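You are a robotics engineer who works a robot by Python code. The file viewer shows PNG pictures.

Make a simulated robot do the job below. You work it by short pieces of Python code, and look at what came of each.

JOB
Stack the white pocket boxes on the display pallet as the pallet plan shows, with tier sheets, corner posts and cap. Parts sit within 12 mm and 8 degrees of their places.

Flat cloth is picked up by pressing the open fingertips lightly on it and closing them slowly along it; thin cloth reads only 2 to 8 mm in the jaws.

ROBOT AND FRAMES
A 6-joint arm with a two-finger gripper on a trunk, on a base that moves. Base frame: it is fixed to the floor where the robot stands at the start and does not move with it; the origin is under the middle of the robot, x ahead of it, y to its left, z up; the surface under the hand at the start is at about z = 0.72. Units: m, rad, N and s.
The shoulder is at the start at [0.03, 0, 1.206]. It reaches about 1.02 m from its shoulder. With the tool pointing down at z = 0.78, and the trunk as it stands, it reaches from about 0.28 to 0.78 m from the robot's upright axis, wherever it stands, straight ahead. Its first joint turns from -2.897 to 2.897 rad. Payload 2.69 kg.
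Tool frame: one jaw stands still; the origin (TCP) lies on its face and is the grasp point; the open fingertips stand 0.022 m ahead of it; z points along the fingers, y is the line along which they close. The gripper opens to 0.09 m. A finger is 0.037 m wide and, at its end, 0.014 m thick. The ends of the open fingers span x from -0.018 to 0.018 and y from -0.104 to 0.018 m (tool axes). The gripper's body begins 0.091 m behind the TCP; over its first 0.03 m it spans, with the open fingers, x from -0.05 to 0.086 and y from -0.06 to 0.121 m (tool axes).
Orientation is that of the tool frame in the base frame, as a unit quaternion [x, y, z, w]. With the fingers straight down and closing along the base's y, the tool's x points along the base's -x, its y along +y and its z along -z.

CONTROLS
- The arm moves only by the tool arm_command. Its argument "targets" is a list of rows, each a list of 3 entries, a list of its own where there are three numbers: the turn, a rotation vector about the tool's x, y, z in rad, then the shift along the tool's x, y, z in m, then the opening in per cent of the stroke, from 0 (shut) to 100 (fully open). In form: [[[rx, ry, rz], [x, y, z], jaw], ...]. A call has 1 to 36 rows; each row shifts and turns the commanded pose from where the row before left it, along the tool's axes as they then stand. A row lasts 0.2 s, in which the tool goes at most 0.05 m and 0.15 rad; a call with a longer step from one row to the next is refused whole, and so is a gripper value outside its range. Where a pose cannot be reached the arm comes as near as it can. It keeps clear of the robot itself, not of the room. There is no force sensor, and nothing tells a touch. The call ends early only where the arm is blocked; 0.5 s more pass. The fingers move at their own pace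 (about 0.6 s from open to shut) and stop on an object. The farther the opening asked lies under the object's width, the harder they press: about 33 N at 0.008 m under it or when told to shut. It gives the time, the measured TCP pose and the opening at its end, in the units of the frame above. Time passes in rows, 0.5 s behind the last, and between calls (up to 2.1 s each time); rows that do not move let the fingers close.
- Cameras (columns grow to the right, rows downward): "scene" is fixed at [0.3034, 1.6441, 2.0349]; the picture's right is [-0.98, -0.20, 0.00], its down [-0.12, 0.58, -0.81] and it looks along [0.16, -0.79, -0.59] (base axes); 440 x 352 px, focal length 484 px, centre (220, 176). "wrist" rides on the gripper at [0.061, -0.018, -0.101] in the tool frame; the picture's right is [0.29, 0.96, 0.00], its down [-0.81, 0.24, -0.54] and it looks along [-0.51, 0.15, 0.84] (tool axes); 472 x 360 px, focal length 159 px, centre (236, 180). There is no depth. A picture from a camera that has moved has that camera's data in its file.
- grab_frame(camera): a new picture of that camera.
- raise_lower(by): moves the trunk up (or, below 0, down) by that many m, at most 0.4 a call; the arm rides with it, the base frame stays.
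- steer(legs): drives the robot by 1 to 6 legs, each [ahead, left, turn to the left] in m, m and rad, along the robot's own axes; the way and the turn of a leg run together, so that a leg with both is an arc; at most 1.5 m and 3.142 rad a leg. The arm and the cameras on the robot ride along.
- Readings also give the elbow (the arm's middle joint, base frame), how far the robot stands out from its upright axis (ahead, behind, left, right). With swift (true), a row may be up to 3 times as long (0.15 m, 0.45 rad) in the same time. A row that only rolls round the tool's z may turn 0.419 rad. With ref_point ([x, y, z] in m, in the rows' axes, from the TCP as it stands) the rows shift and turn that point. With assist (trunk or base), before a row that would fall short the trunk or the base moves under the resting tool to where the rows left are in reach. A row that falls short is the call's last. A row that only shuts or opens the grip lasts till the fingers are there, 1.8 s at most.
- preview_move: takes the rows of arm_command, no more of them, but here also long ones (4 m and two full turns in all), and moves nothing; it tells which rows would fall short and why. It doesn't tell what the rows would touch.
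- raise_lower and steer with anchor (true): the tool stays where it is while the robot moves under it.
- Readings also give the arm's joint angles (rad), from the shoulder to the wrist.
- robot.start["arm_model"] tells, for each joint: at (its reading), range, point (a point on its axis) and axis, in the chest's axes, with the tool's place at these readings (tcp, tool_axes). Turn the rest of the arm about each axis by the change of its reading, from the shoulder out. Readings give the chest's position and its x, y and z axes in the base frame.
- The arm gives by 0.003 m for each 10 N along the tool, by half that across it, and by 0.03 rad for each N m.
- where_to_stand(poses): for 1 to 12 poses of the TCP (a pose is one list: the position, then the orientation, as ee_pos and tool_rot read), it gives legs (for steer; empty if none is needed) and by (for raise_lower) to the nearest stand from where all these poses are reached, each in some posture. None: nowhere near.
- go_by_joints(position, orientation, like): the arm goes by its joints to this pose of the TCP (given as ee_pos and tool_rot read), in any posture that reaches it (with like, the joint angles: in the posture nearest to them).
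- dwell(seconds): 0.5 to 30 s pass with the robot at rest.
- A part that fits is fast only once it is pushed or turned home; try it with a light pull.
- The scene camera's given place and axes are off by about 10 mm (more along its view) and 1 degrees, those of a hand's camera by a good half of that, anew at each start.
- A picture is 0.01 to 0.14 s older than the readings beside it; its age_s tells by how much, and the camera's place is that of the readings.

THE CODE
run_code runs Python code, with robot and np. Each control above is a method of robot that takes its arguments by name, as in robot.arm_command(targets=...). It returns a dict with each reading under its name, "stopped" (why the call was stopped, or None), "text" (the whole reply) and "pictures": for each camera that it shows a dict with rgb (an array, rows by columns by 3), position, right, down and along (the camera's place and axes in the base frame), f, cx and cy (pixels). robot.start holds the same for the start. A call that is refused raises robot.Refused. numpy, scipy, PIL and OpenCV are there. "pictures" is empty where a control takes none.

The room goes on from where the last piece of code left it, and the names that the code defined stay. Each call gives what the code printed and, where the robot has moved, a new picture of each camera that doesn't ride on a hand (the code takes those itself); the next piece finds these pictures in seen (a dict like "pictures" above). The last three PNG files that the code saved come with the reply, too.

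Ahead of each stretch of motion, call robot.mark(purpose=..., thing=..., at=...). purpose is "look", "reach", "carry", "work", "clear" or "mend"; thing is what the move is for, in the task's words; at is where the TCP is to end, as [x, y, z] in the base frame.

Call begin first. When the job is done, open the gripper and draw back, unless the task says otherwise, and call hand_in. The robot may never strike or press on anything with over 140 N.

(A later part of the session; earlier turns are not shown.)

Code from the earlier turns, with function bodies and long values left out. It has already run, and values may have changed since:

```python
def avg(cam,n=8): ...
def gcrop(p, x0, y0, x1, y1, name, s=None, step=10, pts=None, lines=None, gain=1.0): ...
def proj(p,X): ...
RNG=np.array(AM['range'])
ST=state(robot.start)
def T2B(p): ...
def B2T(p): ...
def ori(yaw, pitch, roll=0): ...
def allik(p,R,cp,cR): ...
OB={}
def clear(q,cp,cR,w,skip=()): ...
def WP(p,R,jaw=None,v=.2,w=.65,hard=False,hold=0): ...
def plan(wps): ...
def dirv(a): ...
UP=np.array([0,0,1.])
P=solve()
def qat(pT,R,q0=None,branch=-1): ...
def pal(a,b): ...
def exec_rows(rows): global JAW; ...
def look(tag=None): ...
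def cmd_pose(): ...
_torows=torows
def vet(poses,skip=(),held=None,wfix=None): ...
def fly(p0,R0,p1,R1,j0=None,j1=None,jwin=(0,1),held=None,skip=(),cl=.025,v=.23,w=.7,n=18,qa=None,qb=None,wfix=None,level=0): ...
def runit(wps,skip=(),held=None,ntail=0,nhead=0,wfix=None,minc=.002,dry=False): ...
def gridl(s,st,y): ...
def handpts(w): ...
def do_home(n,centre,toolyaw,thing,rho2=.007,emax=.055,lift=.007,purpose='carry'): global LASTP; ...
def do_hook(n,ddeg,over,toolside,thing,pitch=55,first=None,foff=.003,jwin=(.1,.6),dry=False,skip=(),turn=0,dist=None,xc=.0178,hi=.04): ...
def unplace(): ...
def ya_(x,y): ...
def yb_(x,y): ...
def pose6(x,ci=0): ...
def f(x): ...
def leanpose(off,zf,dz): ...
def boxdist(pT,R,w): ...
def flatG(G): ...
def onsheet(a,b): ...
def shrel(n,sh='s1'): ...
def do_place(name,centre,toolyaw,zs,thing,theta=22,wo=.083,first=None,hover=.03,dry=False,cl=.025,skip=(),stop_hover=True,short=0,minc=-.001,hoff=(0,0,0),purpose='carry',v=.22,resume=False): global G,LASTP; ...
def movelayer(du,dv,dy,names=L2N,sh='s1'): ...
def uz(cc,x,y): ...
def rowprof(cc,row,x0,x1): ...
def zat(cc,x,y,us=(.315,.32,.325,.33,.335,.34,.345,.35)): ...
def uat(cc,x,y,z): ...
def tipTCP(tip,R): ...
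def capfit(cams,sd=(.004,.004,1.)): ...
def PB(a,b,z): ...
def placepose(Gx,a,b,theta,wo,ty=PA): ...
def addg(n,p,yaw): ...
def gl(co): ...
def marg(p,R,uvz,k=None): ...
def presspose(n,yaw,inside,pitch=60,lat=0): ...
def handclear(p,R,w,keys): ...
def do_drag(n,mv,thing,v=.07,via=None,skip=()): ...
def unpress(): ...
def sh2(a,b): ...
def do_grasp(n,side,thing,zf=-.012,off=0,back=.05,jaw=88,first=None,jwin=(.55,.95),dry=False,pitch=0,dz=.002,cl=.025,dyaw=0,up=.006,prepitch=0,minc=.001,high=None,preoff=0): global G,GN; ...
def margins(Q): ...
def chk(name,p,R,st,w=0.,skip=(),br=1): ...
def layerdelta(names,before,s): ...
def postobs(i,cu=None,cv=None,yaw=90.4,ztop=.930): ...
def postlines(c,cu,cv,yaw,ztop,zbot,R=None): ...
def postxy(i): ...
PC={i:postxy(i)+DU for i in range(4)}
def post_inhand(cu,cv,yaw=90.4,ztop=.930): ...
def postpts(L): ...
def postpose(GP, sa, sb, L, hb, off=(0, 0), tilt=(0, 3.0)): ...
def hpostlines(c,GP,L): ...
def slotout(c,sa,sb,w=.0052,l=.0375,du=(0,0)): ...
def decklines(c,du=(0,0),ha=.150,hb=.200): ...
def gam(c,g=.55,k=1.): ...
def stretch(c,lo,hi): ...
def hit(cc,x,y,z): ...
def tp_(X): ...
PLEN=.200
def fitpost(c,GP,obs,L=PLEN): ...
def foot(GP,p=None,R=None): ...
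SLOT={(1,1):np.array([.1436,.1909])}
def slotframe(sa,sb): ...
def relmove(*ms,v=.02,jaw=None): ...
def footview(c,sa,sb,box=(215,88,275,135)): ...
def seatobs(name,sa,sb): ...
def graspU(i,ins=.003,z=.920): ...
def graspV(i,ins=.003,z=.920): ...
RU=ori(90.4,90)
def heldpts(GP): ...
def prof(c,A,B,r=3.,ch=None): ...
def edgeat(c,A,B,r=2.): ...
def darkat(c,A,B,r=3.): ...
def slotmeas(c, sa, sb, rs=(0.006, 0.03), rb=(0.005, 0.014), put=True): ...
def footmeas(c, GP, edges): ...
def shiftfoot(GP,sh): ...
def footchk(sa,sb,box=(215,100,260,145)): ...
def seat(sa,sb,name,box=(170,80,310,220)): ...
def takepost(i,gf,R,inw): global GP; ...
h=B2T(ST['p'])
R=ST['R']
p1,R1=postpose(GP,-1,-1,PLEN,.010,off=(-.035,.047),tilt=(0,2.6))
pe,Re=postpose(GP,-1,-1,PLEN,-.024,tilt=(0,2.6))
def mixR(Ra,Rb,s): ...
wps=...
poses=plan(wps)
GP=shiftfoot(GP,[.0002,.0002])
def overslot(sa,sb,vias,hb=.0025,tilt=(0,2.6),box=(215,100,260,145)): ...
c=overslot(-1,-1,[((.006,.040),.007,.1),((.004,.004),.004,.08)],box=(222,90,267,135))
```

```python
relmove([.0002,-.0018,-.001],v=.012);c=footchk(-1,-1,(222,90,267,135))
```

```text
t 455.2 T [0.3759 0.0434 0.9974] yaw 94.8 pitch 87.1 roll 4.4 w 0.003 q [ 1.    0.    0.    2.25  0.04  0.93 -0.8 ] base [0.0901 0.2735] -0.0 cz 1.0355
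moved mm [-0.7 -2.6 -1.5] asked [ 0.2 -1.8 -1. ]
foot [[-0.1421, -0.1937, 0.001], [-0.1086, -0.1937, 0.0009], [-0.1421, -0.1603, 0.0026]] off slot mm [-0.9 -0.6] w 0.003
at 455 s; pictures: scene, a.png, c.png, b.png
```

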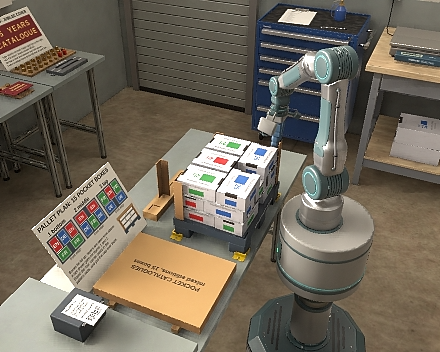

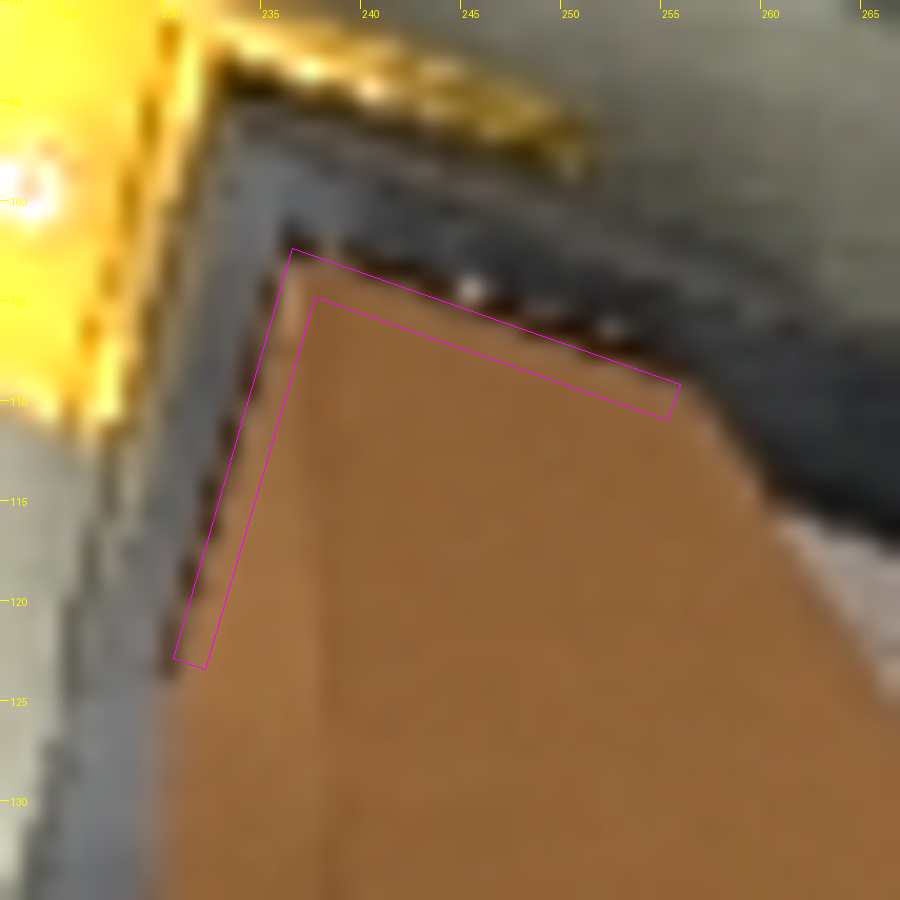

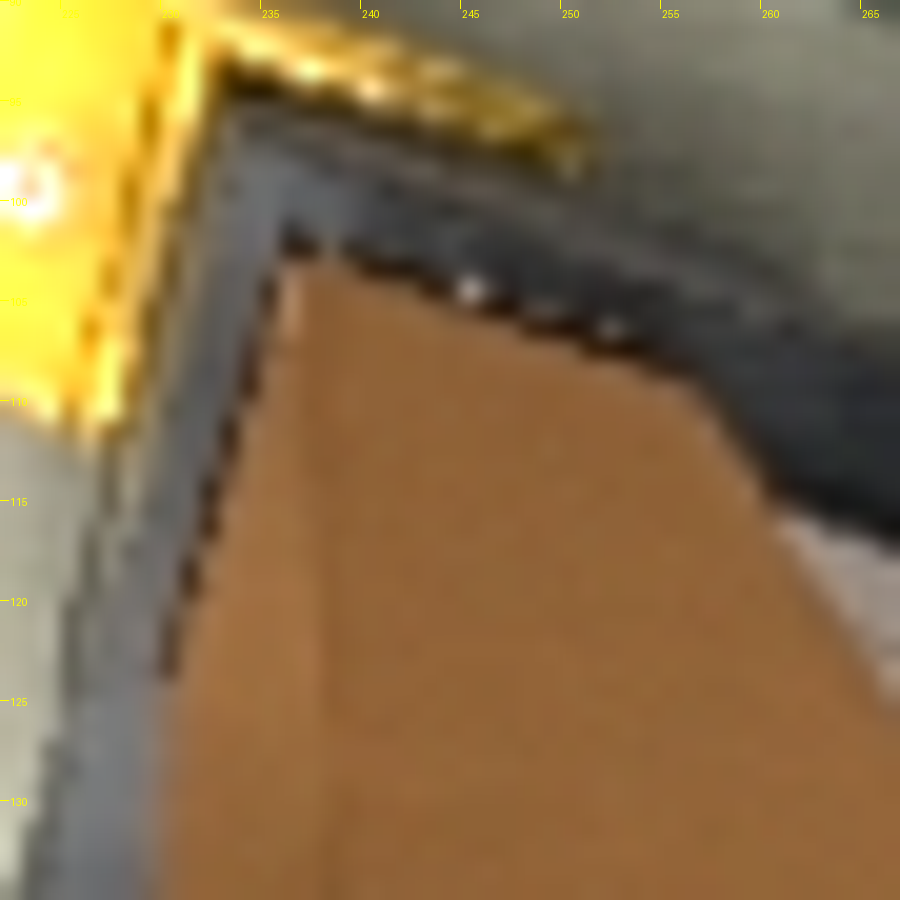

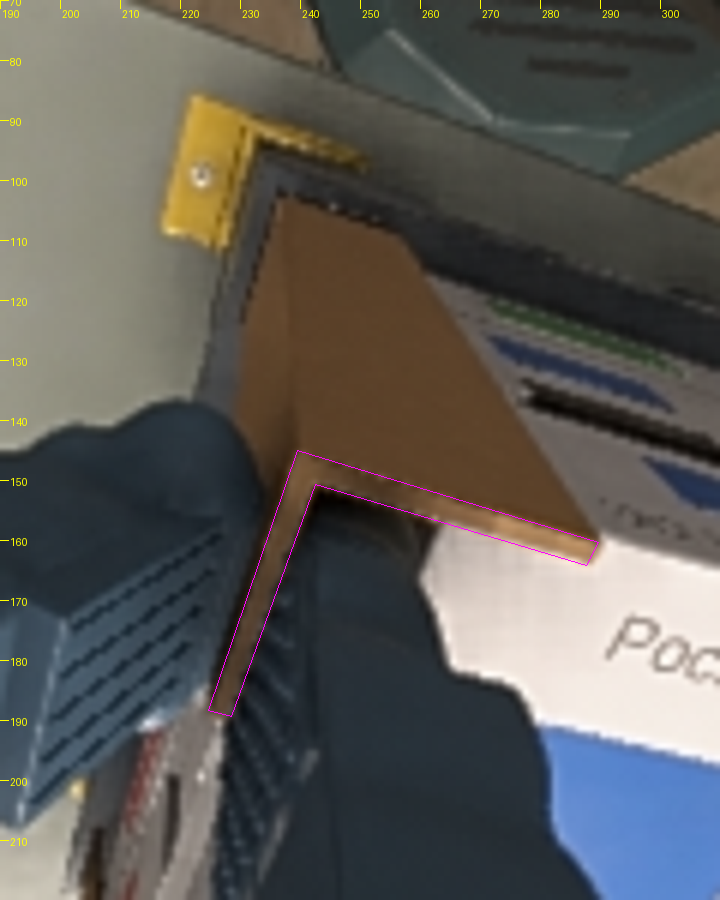

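```python
ax=B2T(ST['R']@GP[0][:,2]);relmove(-ax*.007,v=.015);c=footchk(-1,-1,(222,90,267,135))
```

```text
t 456.5 T [0.3763 0.0445 0.991 ] yaw 94.8 pitch 87.1 roll 4.4 w 0.0032 q [ 1.    0.01  0.    2.26  0.04  0.91 -0.8 ] base [0.0901 0.2735] -0.0 cz 1.0355
moved mm [ 0.2  0.1 -6.2] asked [-0.   0.3 -7. ]
foot [[-0.1418, -0.1937, -0.0052], [-0.1083, -0.1937, -0.0053], [-0.1418, -0.1603, -0.0036]] off slot mm [-0.6 -0.6] w 0.0032
at 456 s; pictures: scene, a.png, c.png, b.png
```

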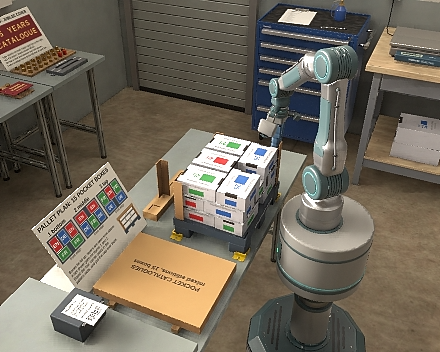

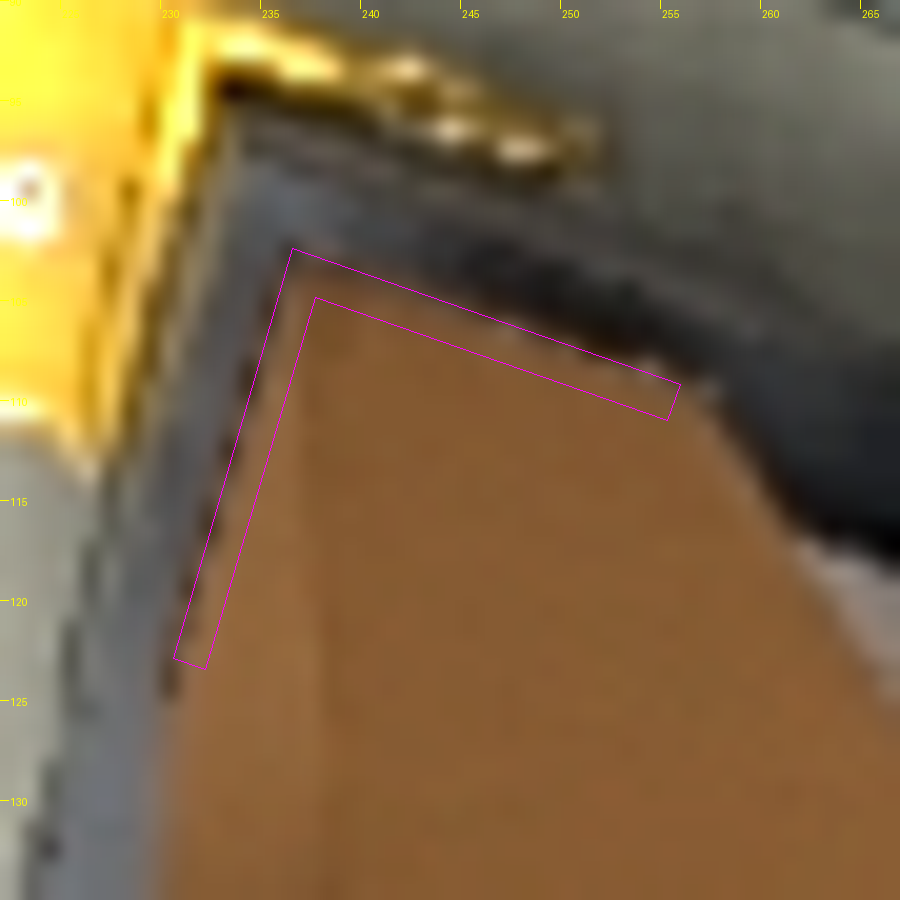

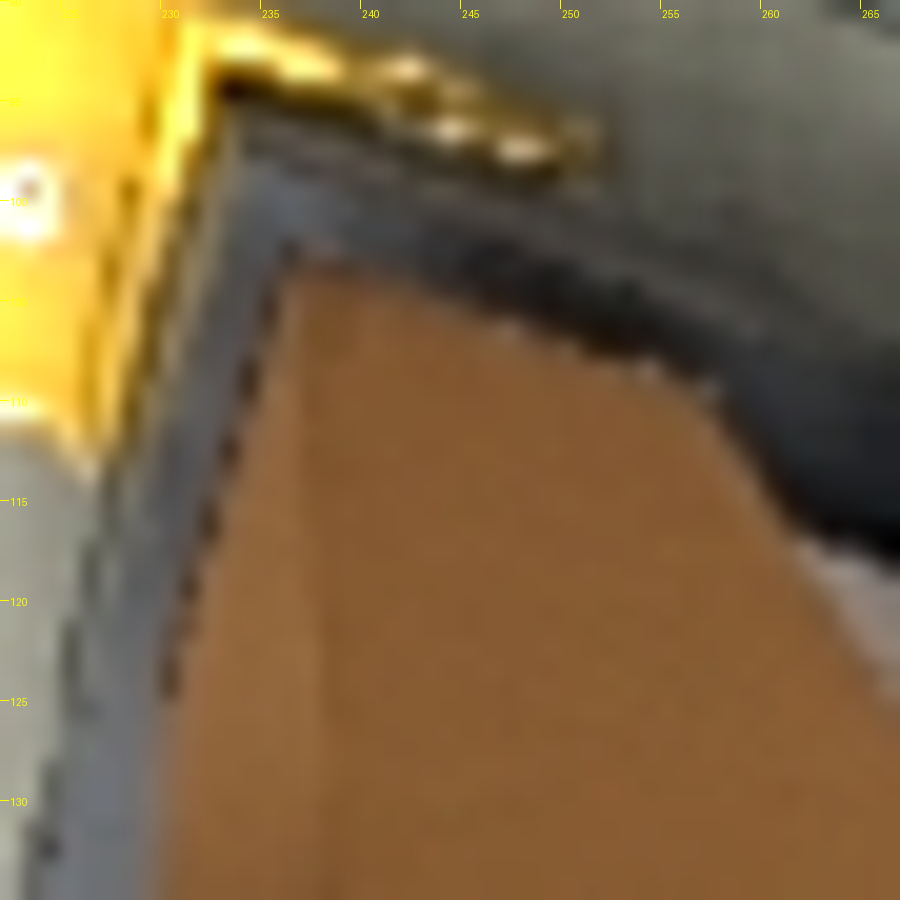

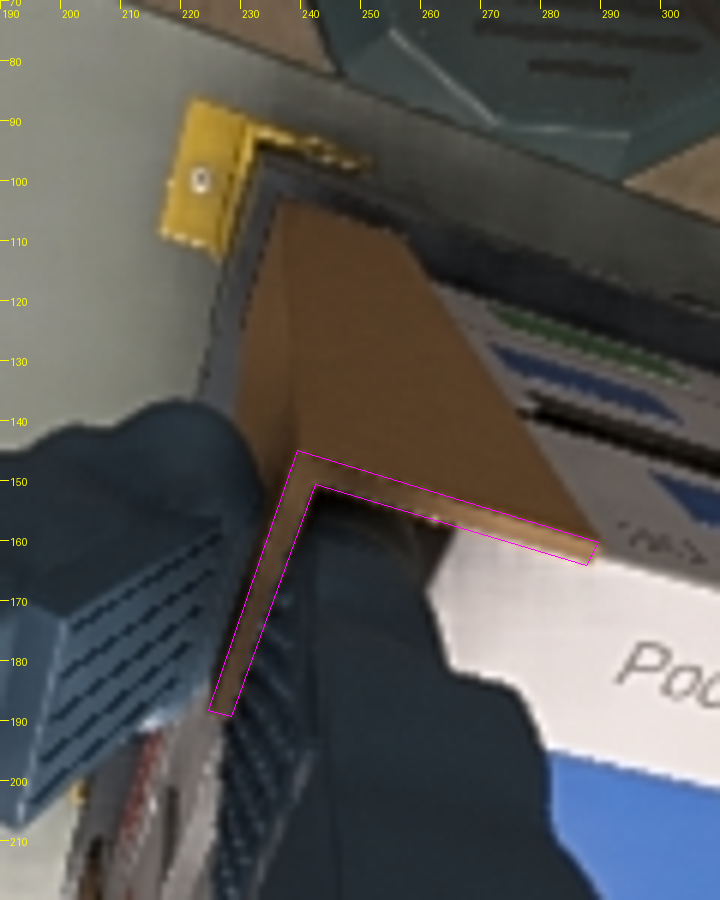

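```python
c=seat(-1,-1,'Pfr',box=(180,60,320,200))
```

```text
t 458.0 T [0.3771 0.0443 0.972 ] yaw 94.8 pitch 87.1 roll 4.4 w 0.003 q [ 1.    0.04  0.    2.29  0.05  0.85 -0.8 ] base [0.0901 0.2735] -0.0 cz 1.0355
moved mm [  0.7   0.2 -19.3] asked [ -0.1   0.9 -18.8]
[[-0.141, -0.1935, -0.0245], [-0.1075, -0.1934, -0.0246], [-0.141, -0.16, -0.0229]]
t 460.0 T [0.3768 0.0414 1.0325] yaw 94.9 pitch 87.1 roll 4.3 w 0.0149 q [ 1.   -0.04  0.    2.19  0.04  1.03 -0.8 ] base [0.0901 0.2735] -0.0 cz 1.0355
at 460 s; pictures: scene, b.png, a.png
```

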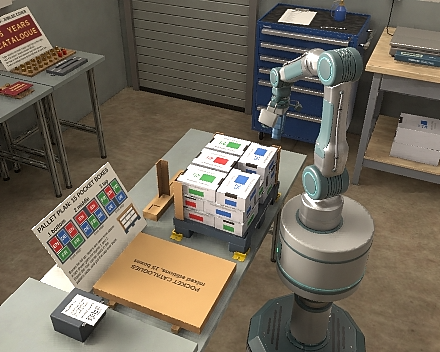

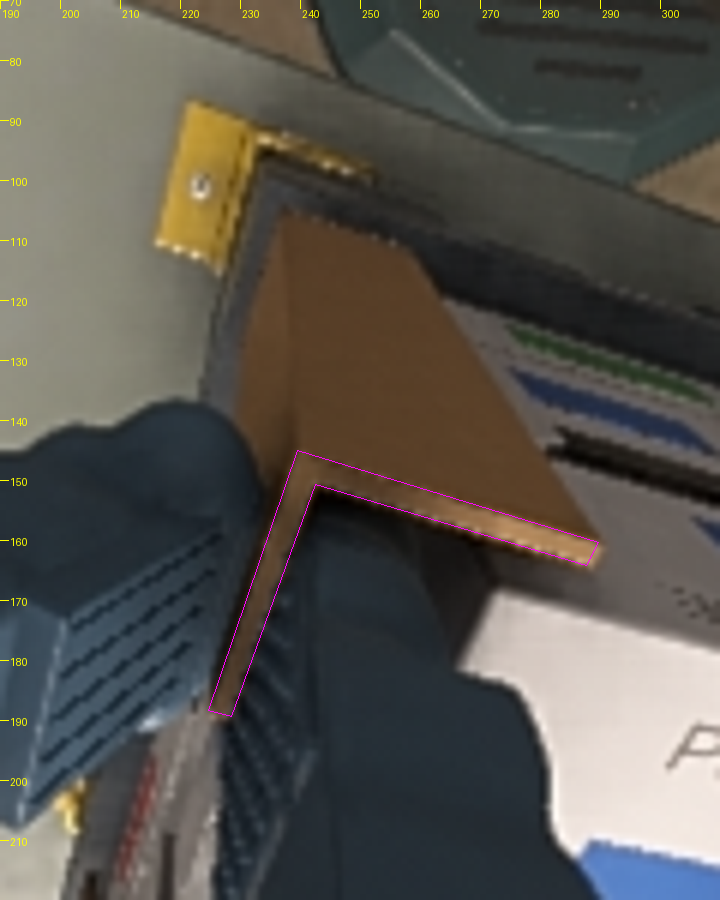

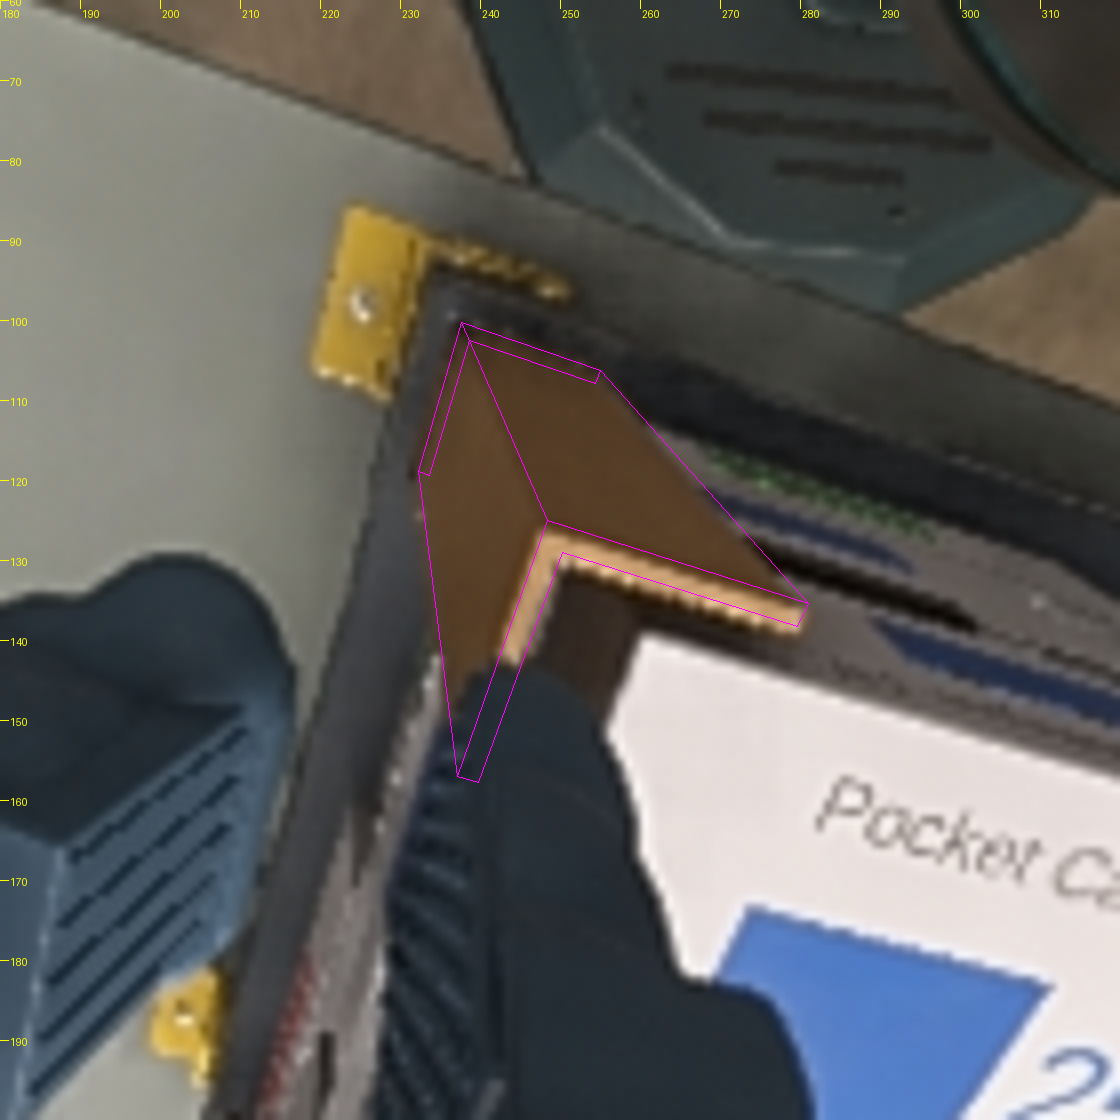

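```python
print(RNG)
GPU=(np.array([[0,1.,0],[1,0,0],[0,0,-1]]),np.array([-.0251,-.0025,-.0107]))
SLOT[(-1,1)]=np.array([-.1410,.1910])
pe,Re=postpose(GPU,-1,1,PLEN,-.024,tilt=(0,2.6));print(pe)
for q in allik(T2B(pe),Re,ST['cp'],ST['cR']): print(np.round(q,2),margins(q).min())
print(np.round(qat(graspU(2),RU),2))
print(clear(qat(pe,Re),ST['cp'],ST['cR'],.003,())[:3])
```

```text
[[-2.8623  2.8623]
 [-1.4661  2.0595]
 [ 0.      0.    ]
 [ 0.0349  2.5656]
 [-2.8623  2.8623]
 [-2.0071  2.0071]
 [-3.002   3.002 ]]
[0.3738 0.4441 0.9709]
[-0.37 -0.05  0.    2.4  -0.05  0.82 -2.5 ] 0.16472838762216346
[-0.37 -0.05  0.    2.4   3.09 -0.82  0.64] -0.2267233028036002
[ 0.24  0.74  0.    1.34 -0.    1.06 -0.01]
[(0.002, 'L3fl', 'fix'), (0.026, 's2', 'fix'), (0.031, 'L2fl', 'fix')]
at 460 s; pictures: none, as the robot has not moved
```

```python
robot.mark(purpose='reach',thing='corner post',at=T2B(graspU(2,.0065)).tolist())
wps=fly(B2T(ST['p']),ST['R'],graspU(2,.008,.985),RU,17,17,cl=.03)+[WP(graspU(2,.008,.965),RU,17,v=.1,hard=True)]
runit(wps)
c=look();gcrop(c,180,80,320,220,'a.png',7,step=10,lines=postlines(c,*PC[2],90.4,.930,.755))
```

```text
fly viol 0.000; rows 13 dq 0.09 margin 0.41 near [(0.014, 'p2U', 'fix', 12), (0.014, 'p2V', 'fix', 12), (0.03, 'L3br', 'mov', 7), (0.031, 'PfrV', 'fix', 0)] 
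t 463.1 T [0.766  0.2805 0.9656] yaw -146.4 pitch 89.7 roll 123.3 w 0.0149 q [ 0.24  0.69  0.    1.31 -0.    1.14  0.  ] base [0.0901 0.2735] -0.0 cz 1.0355
err mm [-0.3  1.2  0.6]
at 463 s; pictures: scene, a.png
```

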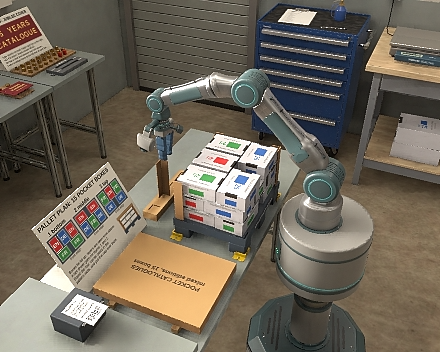

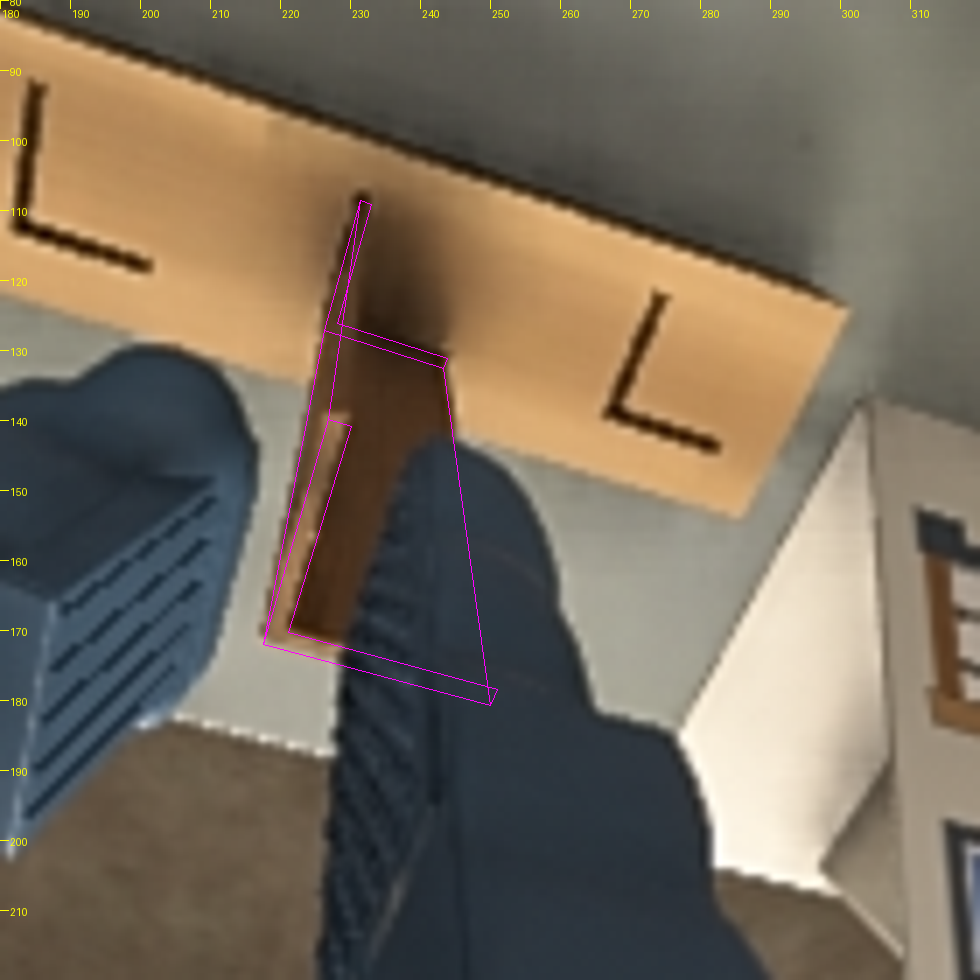

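```python
PC[2]=np.array([.7900,.2711])
c=takepost(2,graspU,RU,dirv(90.4))
```

```text
t 464.6 T [0.7661 0.2772 0.9209] yaw -37.7 pitch 89.7 roll -128.5 w 0.0125 q [ 0.24  0.72  0.    1.37 -0.    1.04 -0.01] base [0.0901 0.2735] -0.0 cz 1.0354
to go [-0.0006 -0.0033 -0.0009]
t 465.4 T [0.766  0.2747 0.9197] yaw -19.3 pitch 89.7 roll -110.0 w 0.0032 q [ 0.25  0.72  0.    1.37 -0.    1.04 -0.02] base [0.0901 0.2735] -0.0 cz 1.0354
[ 0.0005  0.0008 -0.0003]
(array([[-0.0053,  1.    , -0.0029],
       [ 1.    ,  0.0053, -0.0023],
       [-0.0023, -0.0029, -1.    ]]), array([-0.0249, -0.0027, -0.01  ]))
at 465 s; pictures: scene, a.png
```

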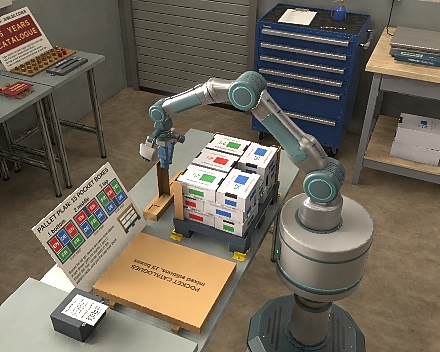

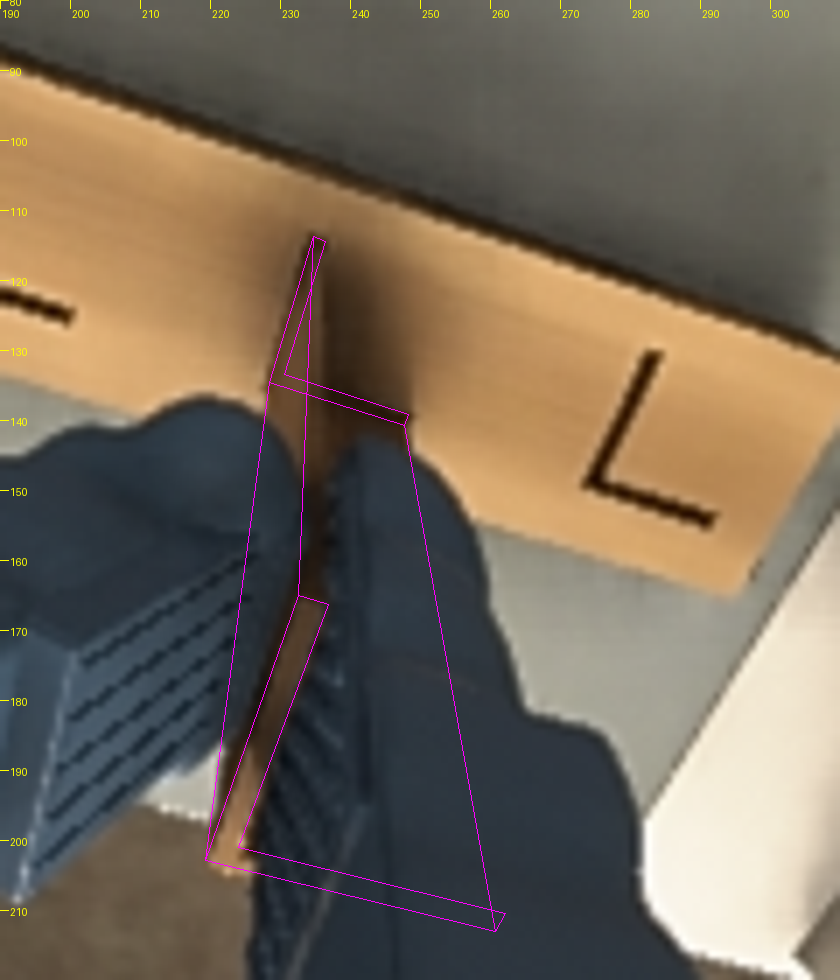

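```python
for k in('p2U','p2V'): OB.pop(k)
h=B2T(ST['p']);R=ST['R']
p1,R1=postpose(GP,-1,1,PLEN,.010,off=(.012,.045),tilt=(0,2.6));pe,Re=postpose(GP,-1,1,PLEN,-.024,tilt=(0,2.6));print(p1,pe)
wps=[WP(h+UP*.04,R,0,v=.07),WP(h+UP*.06,R,0,v=.12),WP([.755,.38,1.005],ori(130,90),0,v=.2,w=.9),WP([.72,.475,1.008],ori(172,90),0,v=.22,w=.9),WP([.645,.52,1.008],ori(212,90),0,v=.22,w=.9),WP([.53,.515,1.008],ori(255,90),0,v=.22,w=.9),WP(p1+[.04,.003,0],R1,0,v=.2,w=.9),WP(p1,R1,0,v=.1,hard=True)]
poses=plan(wps);ok,cc=vet(poses[4:],held=heldpts(GP),wfix=.003);rows=_torows(poses,ST['p'],ST['R'])
print(max(np.linalg.norm(r[0]) for r in rows))
```

```text
[0.3612 0.4891 1.0054] [0.3735 0.4442 0.9714]
rows 22 dq 0.16 margin 0.26 near [(0.012, 'pallet', 'HELD', 19), (0.018, 'L1fl', 'HELD', 19), (0.019, 's1', 'HELD', 19), (0.023, 's2', 'HELD', 19)] 
0.17927075733837897
at 465 s; pictures: none, as the robot has not moved
```

```python
for w_ in wps: w_['w']=.72
poses=plan(wps);ok,cc=vet(poses[4:],held=heldpts(GP),wfix=.003);rows=_torows(poses,ST['p'],ST['R']);tx=robot.preview_move(targets=rows)['text'];print(tx)
assert ok and tx.startswith('every')
robot.mark(purpose='carry',thing='corner post',at=T2B(pe).tolist())
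exec_rows(rows)
c=look();c['rgb']=avg('wrist',4)['rgb'];print(np.round(foot(GP),4))
gcrop(stretch(c,10,180),218,98,283,153,'a.png',16,step=5,lines=hpostlines(c,GP,PLEN)[6:12]+slotout(c,-1,1,w=.0045,l=.0365))
gcrop(c,190,60,320,220,'b.png',7,step=10,lines=hpostlines(c,GP,PLEN)[:6])
```

```text
rows 26 dq 0.13 margin 0.26 near [(0.012, 'pallet', 'HELD', 23), (0.018, 'L1fl', 'HELD', 23), (0.019, 's1', 'HELD', 23), (0.023, 's2', 'HELD', 23)] 
every row is in reach
t 472.4 T [0.362  0.4896 1.0036] yaw -94.7 pitch 87.8 roll -5.3 w 0.0028 q [-0.5  -0.08  0.    2.31 -0.03  0.93 -2.4 ] base [0.0901 0.2735] -0.0 cz 1.0354
[[-0.1525  0.2369  0.0086]
 [-0.1526  0.2034  0.01  ]
 [-0.119   0.2368  0.0086]]
at 472 s; pictures: scene, a.png, b.png
```

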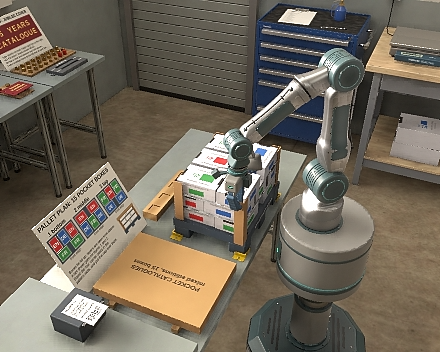

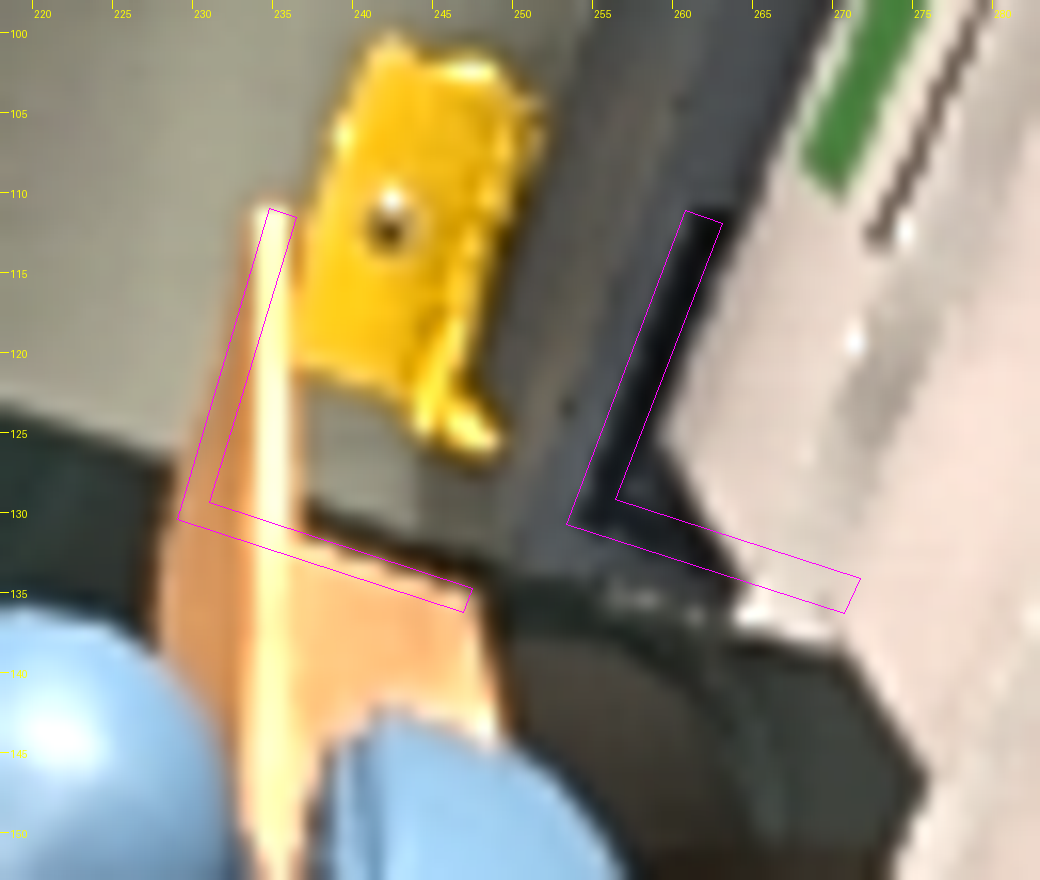

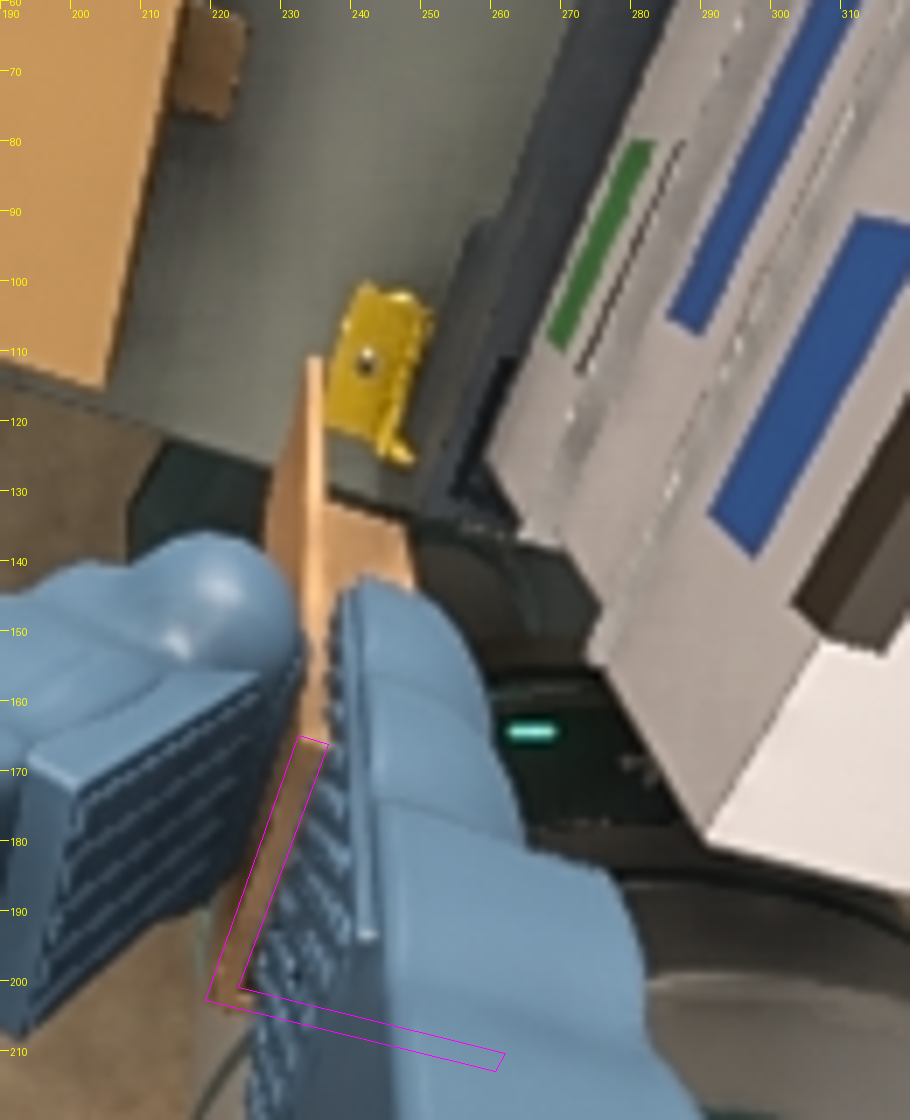

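```python
c['rgb']=avg('wrist',10)['rgb']
gcrop(stretch(c,5,80),243,105,278,142,'a.png',26,step=5,lines=slotout(c,-1,1,w=.0045,l=.0365))
gcrop(stretch(c,5,80),243,105,278,142,'b.png',26,step=5)
X=lambda a,b:proj(c,T2B(np.r_[pal(a,b),P['zp']])[None])[0]
for A,B in[(X(-.135,.191),X(-.11,.191)),(X(-.141,.188),X(-.141,.181)),(X(-.106,.192),X(-.106,.190))]:
    o,p,n=prof(c,A,B,4);print(np.round(n,2),np.round(p.mean(1)[::4]))
GP2=footmeas(c,GP,[((0,.006),(0,.026),0),((.016,.003),(.032,.003),1)])
```

```text
[-0.93 -0.36] [116. 114. 109.  96.  76.  55.  37.  25.  21.  21.  26.  34.  45.  56.
  62.  63.  62.  60.  60.  62.  65.]
[ 0.31 -0.95] [65. 60. 56. 55. 55. 54. 50. 44. 37. 33. 30. 30. 31. 33. 37. 40. 41. 40.
 41. 44. 50.]
[ 0.33 -0.94] [23. 22. 23. 25. 26. 26. 26. 24. 23. 27. 36. 49. 57. 59. 57. 57. 58. 59.
 60. 59. 58.]
foot edge 0 px -1.49 mm 2.69
foot edge 1 px -0.25 mm -0.46
at 472 s; pictures: a.png, b.png
```

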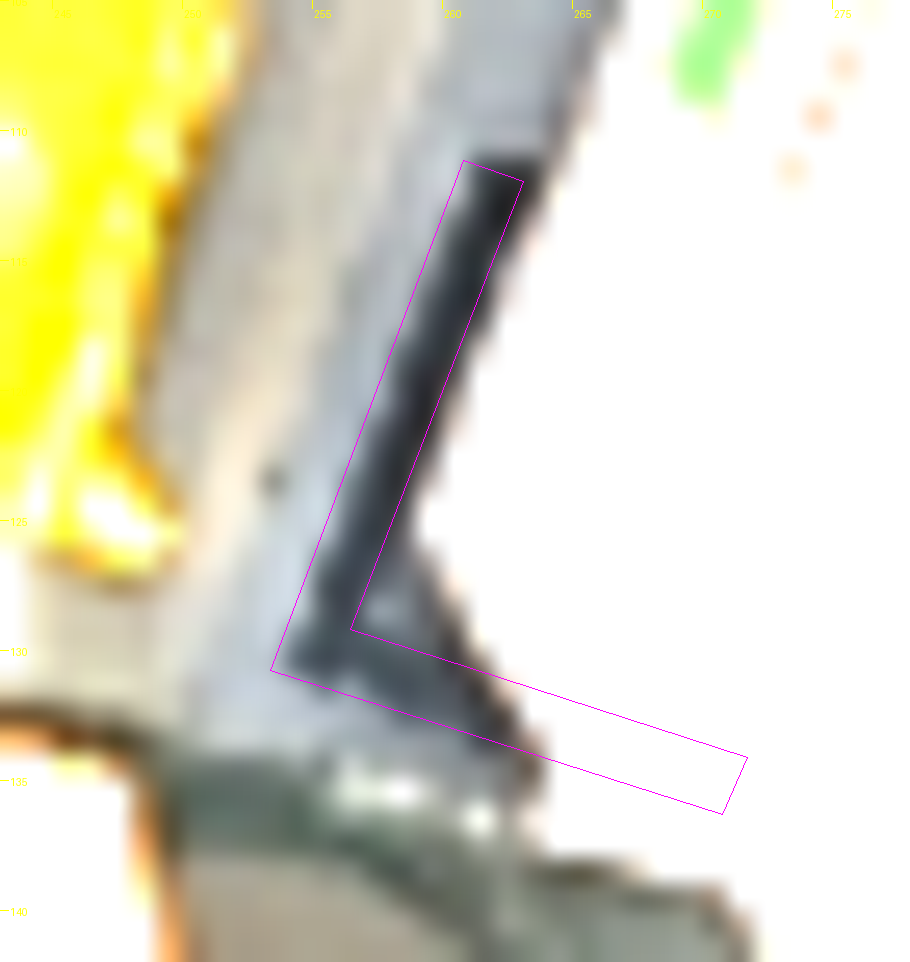

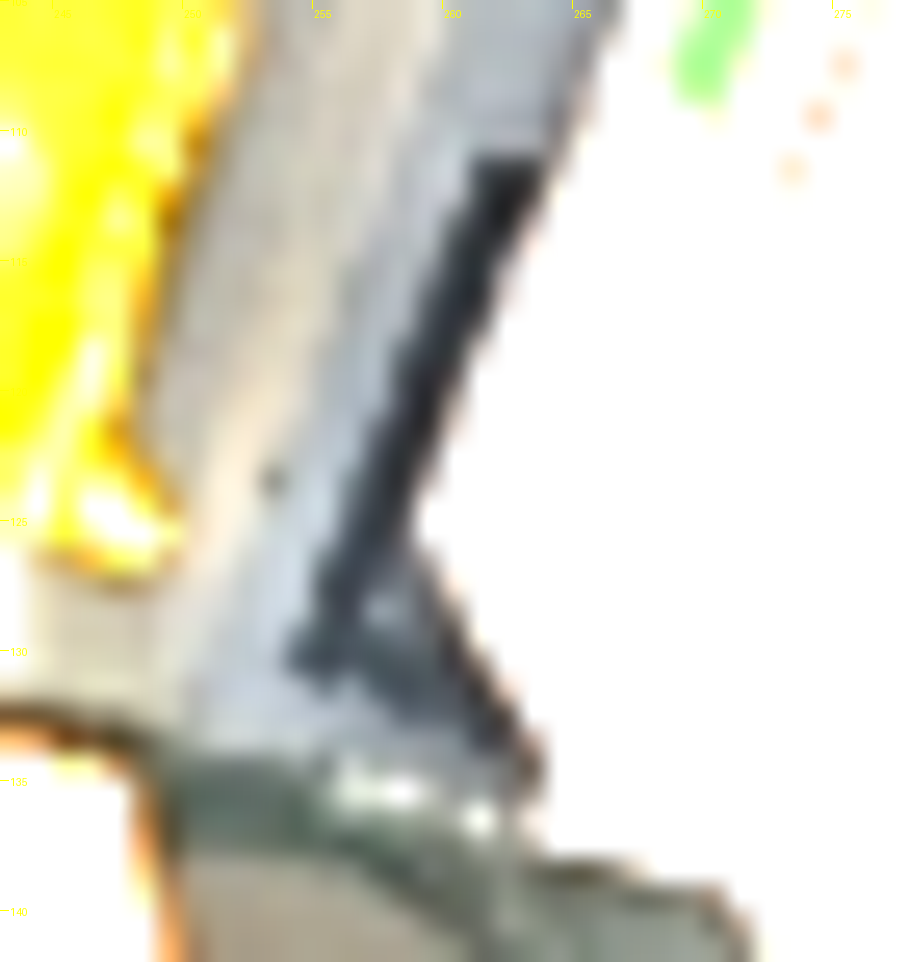

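```python
GP=shiftfoot(GP,[-.0012,-.0005]);SLOT[(-1,1)]=np.array([-.1408,.1906])
p2,R2=postpose(GP,-1,1,PLEN,.003,off=(0,.0008),tilt=(0,2.6))
poses=plan([WP(*postpose(GP,-1,1,PLEN,.007,off=(.003,.008),tilt=(0,2.6)),0,v=.08),WP(p2,R2,0,v=.02,hard=True)]);vet(poses,skip=('pallet',),held=heldpts(GP),wfix=.003)
exec_rows(_torows(poses,*cmd_pose()));c=footchk(-1,1)
```

```text
rows 6 dq 0.04 margin 0.20 near [(0.003, 'L3fl', 'fix', 5), (0.003, 's1', 'HELD', 5), (0.004, 'L1fl', 'HELD', 5), (0.004, 'L3fl', 'HELD', 5)] 
t 473.9 T [0.3745 0.445  0.9983] yaw -87.6 pitch 87.2 roll 1.8 w 0.0028 q [-0.37 -0.11  0.    2.37 -0.05  0.91 -2.51] base [0.0901 0.2735] -0.0 cz 1.0354
foot [[-0.1405, 0.1917, 0.0027], [-0.1406, 0.1583, 0.0042], [-0.107, 0.1916, 0.0027]] off slot mm [0.3 1.1] w 0.0028
at 474 s; pictures: scene, a.png, c.png, b.png
```

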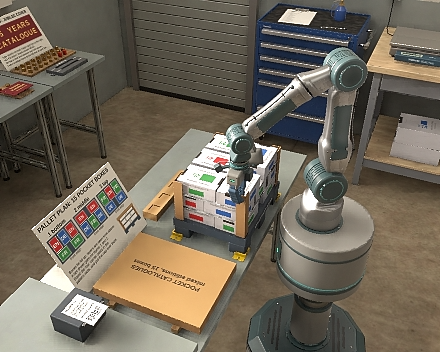

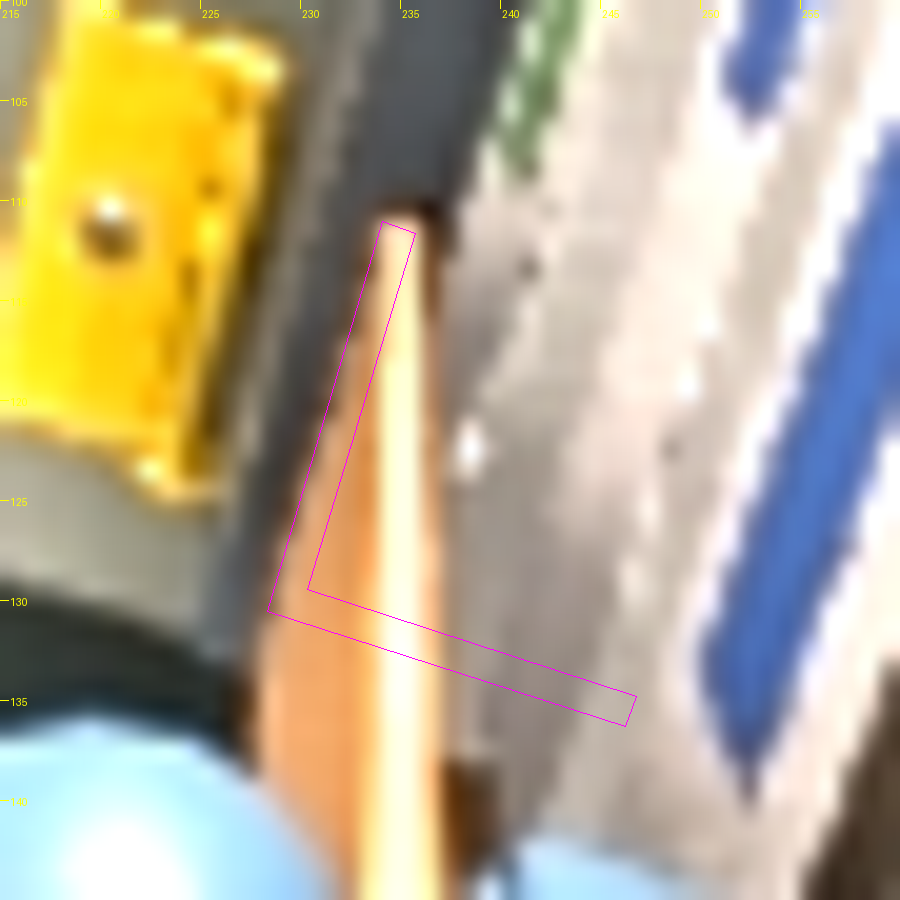

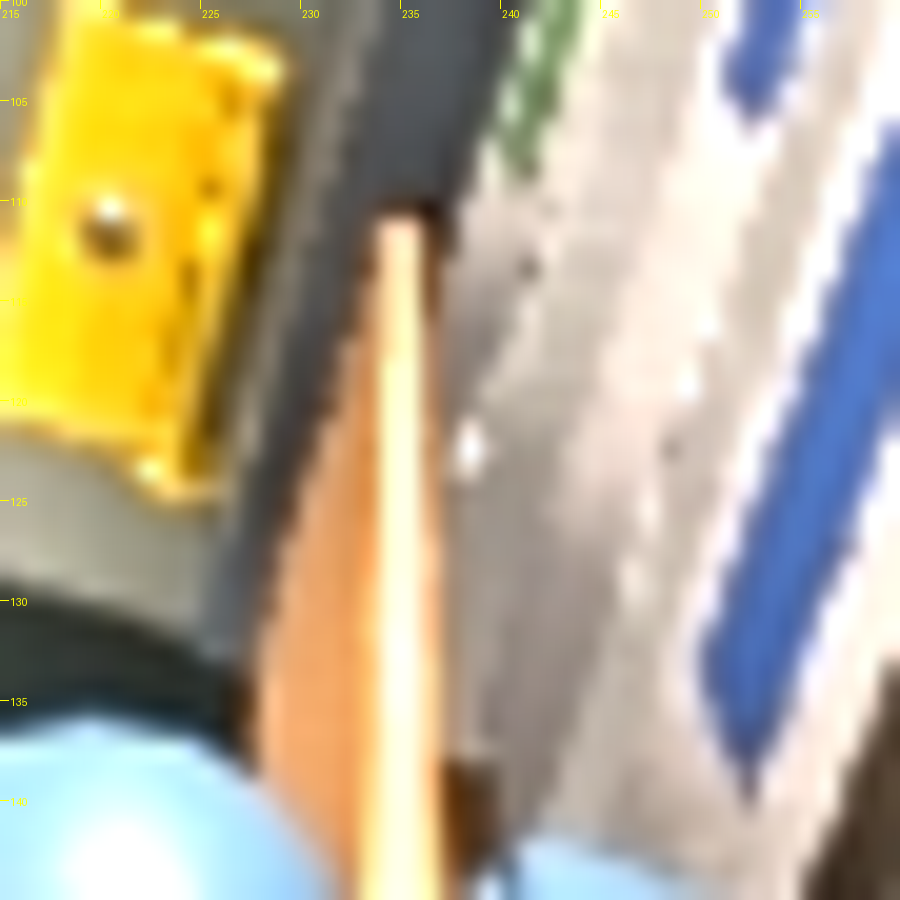

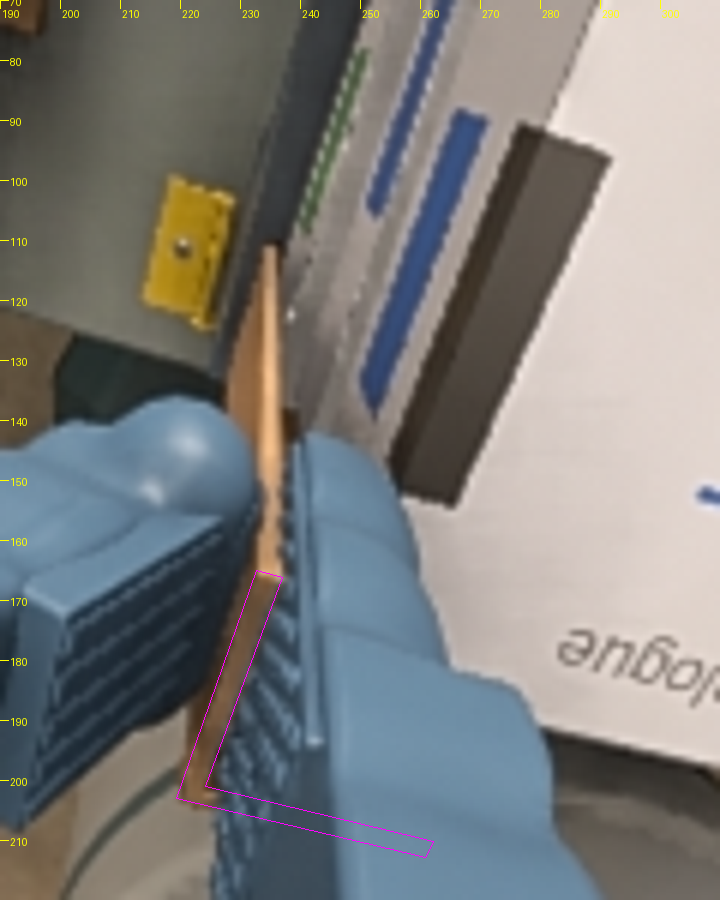

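```python
relmove([-.0002,-.0011,-.0015],v=.012);c=footchk(-1,1)
```

```text
t 474.3 T [0.3736 0.4443 0.9971] yaw -89.3 pitch 87.0 roll -0.0 w 0.0028 q [-0.37 -0.11  0.    2.37 -0.05  0.91 -2.51] base [0.0901 0.2735] -0.0 cz 1.0355
moved mm [-0.9 -0.8 -1.2] asked [-0.2 -1.1 -1.5]
foot [[-0.1411, 0.1906, 0.0014], [-0.1412, 0.1571, 0.003], [-0.1076, 0.1905, 0.0015]] off slot mm [-0.3  0. ] w 0.0028
at 474 s; pictures: scene, a.png, c.png, b.png
```

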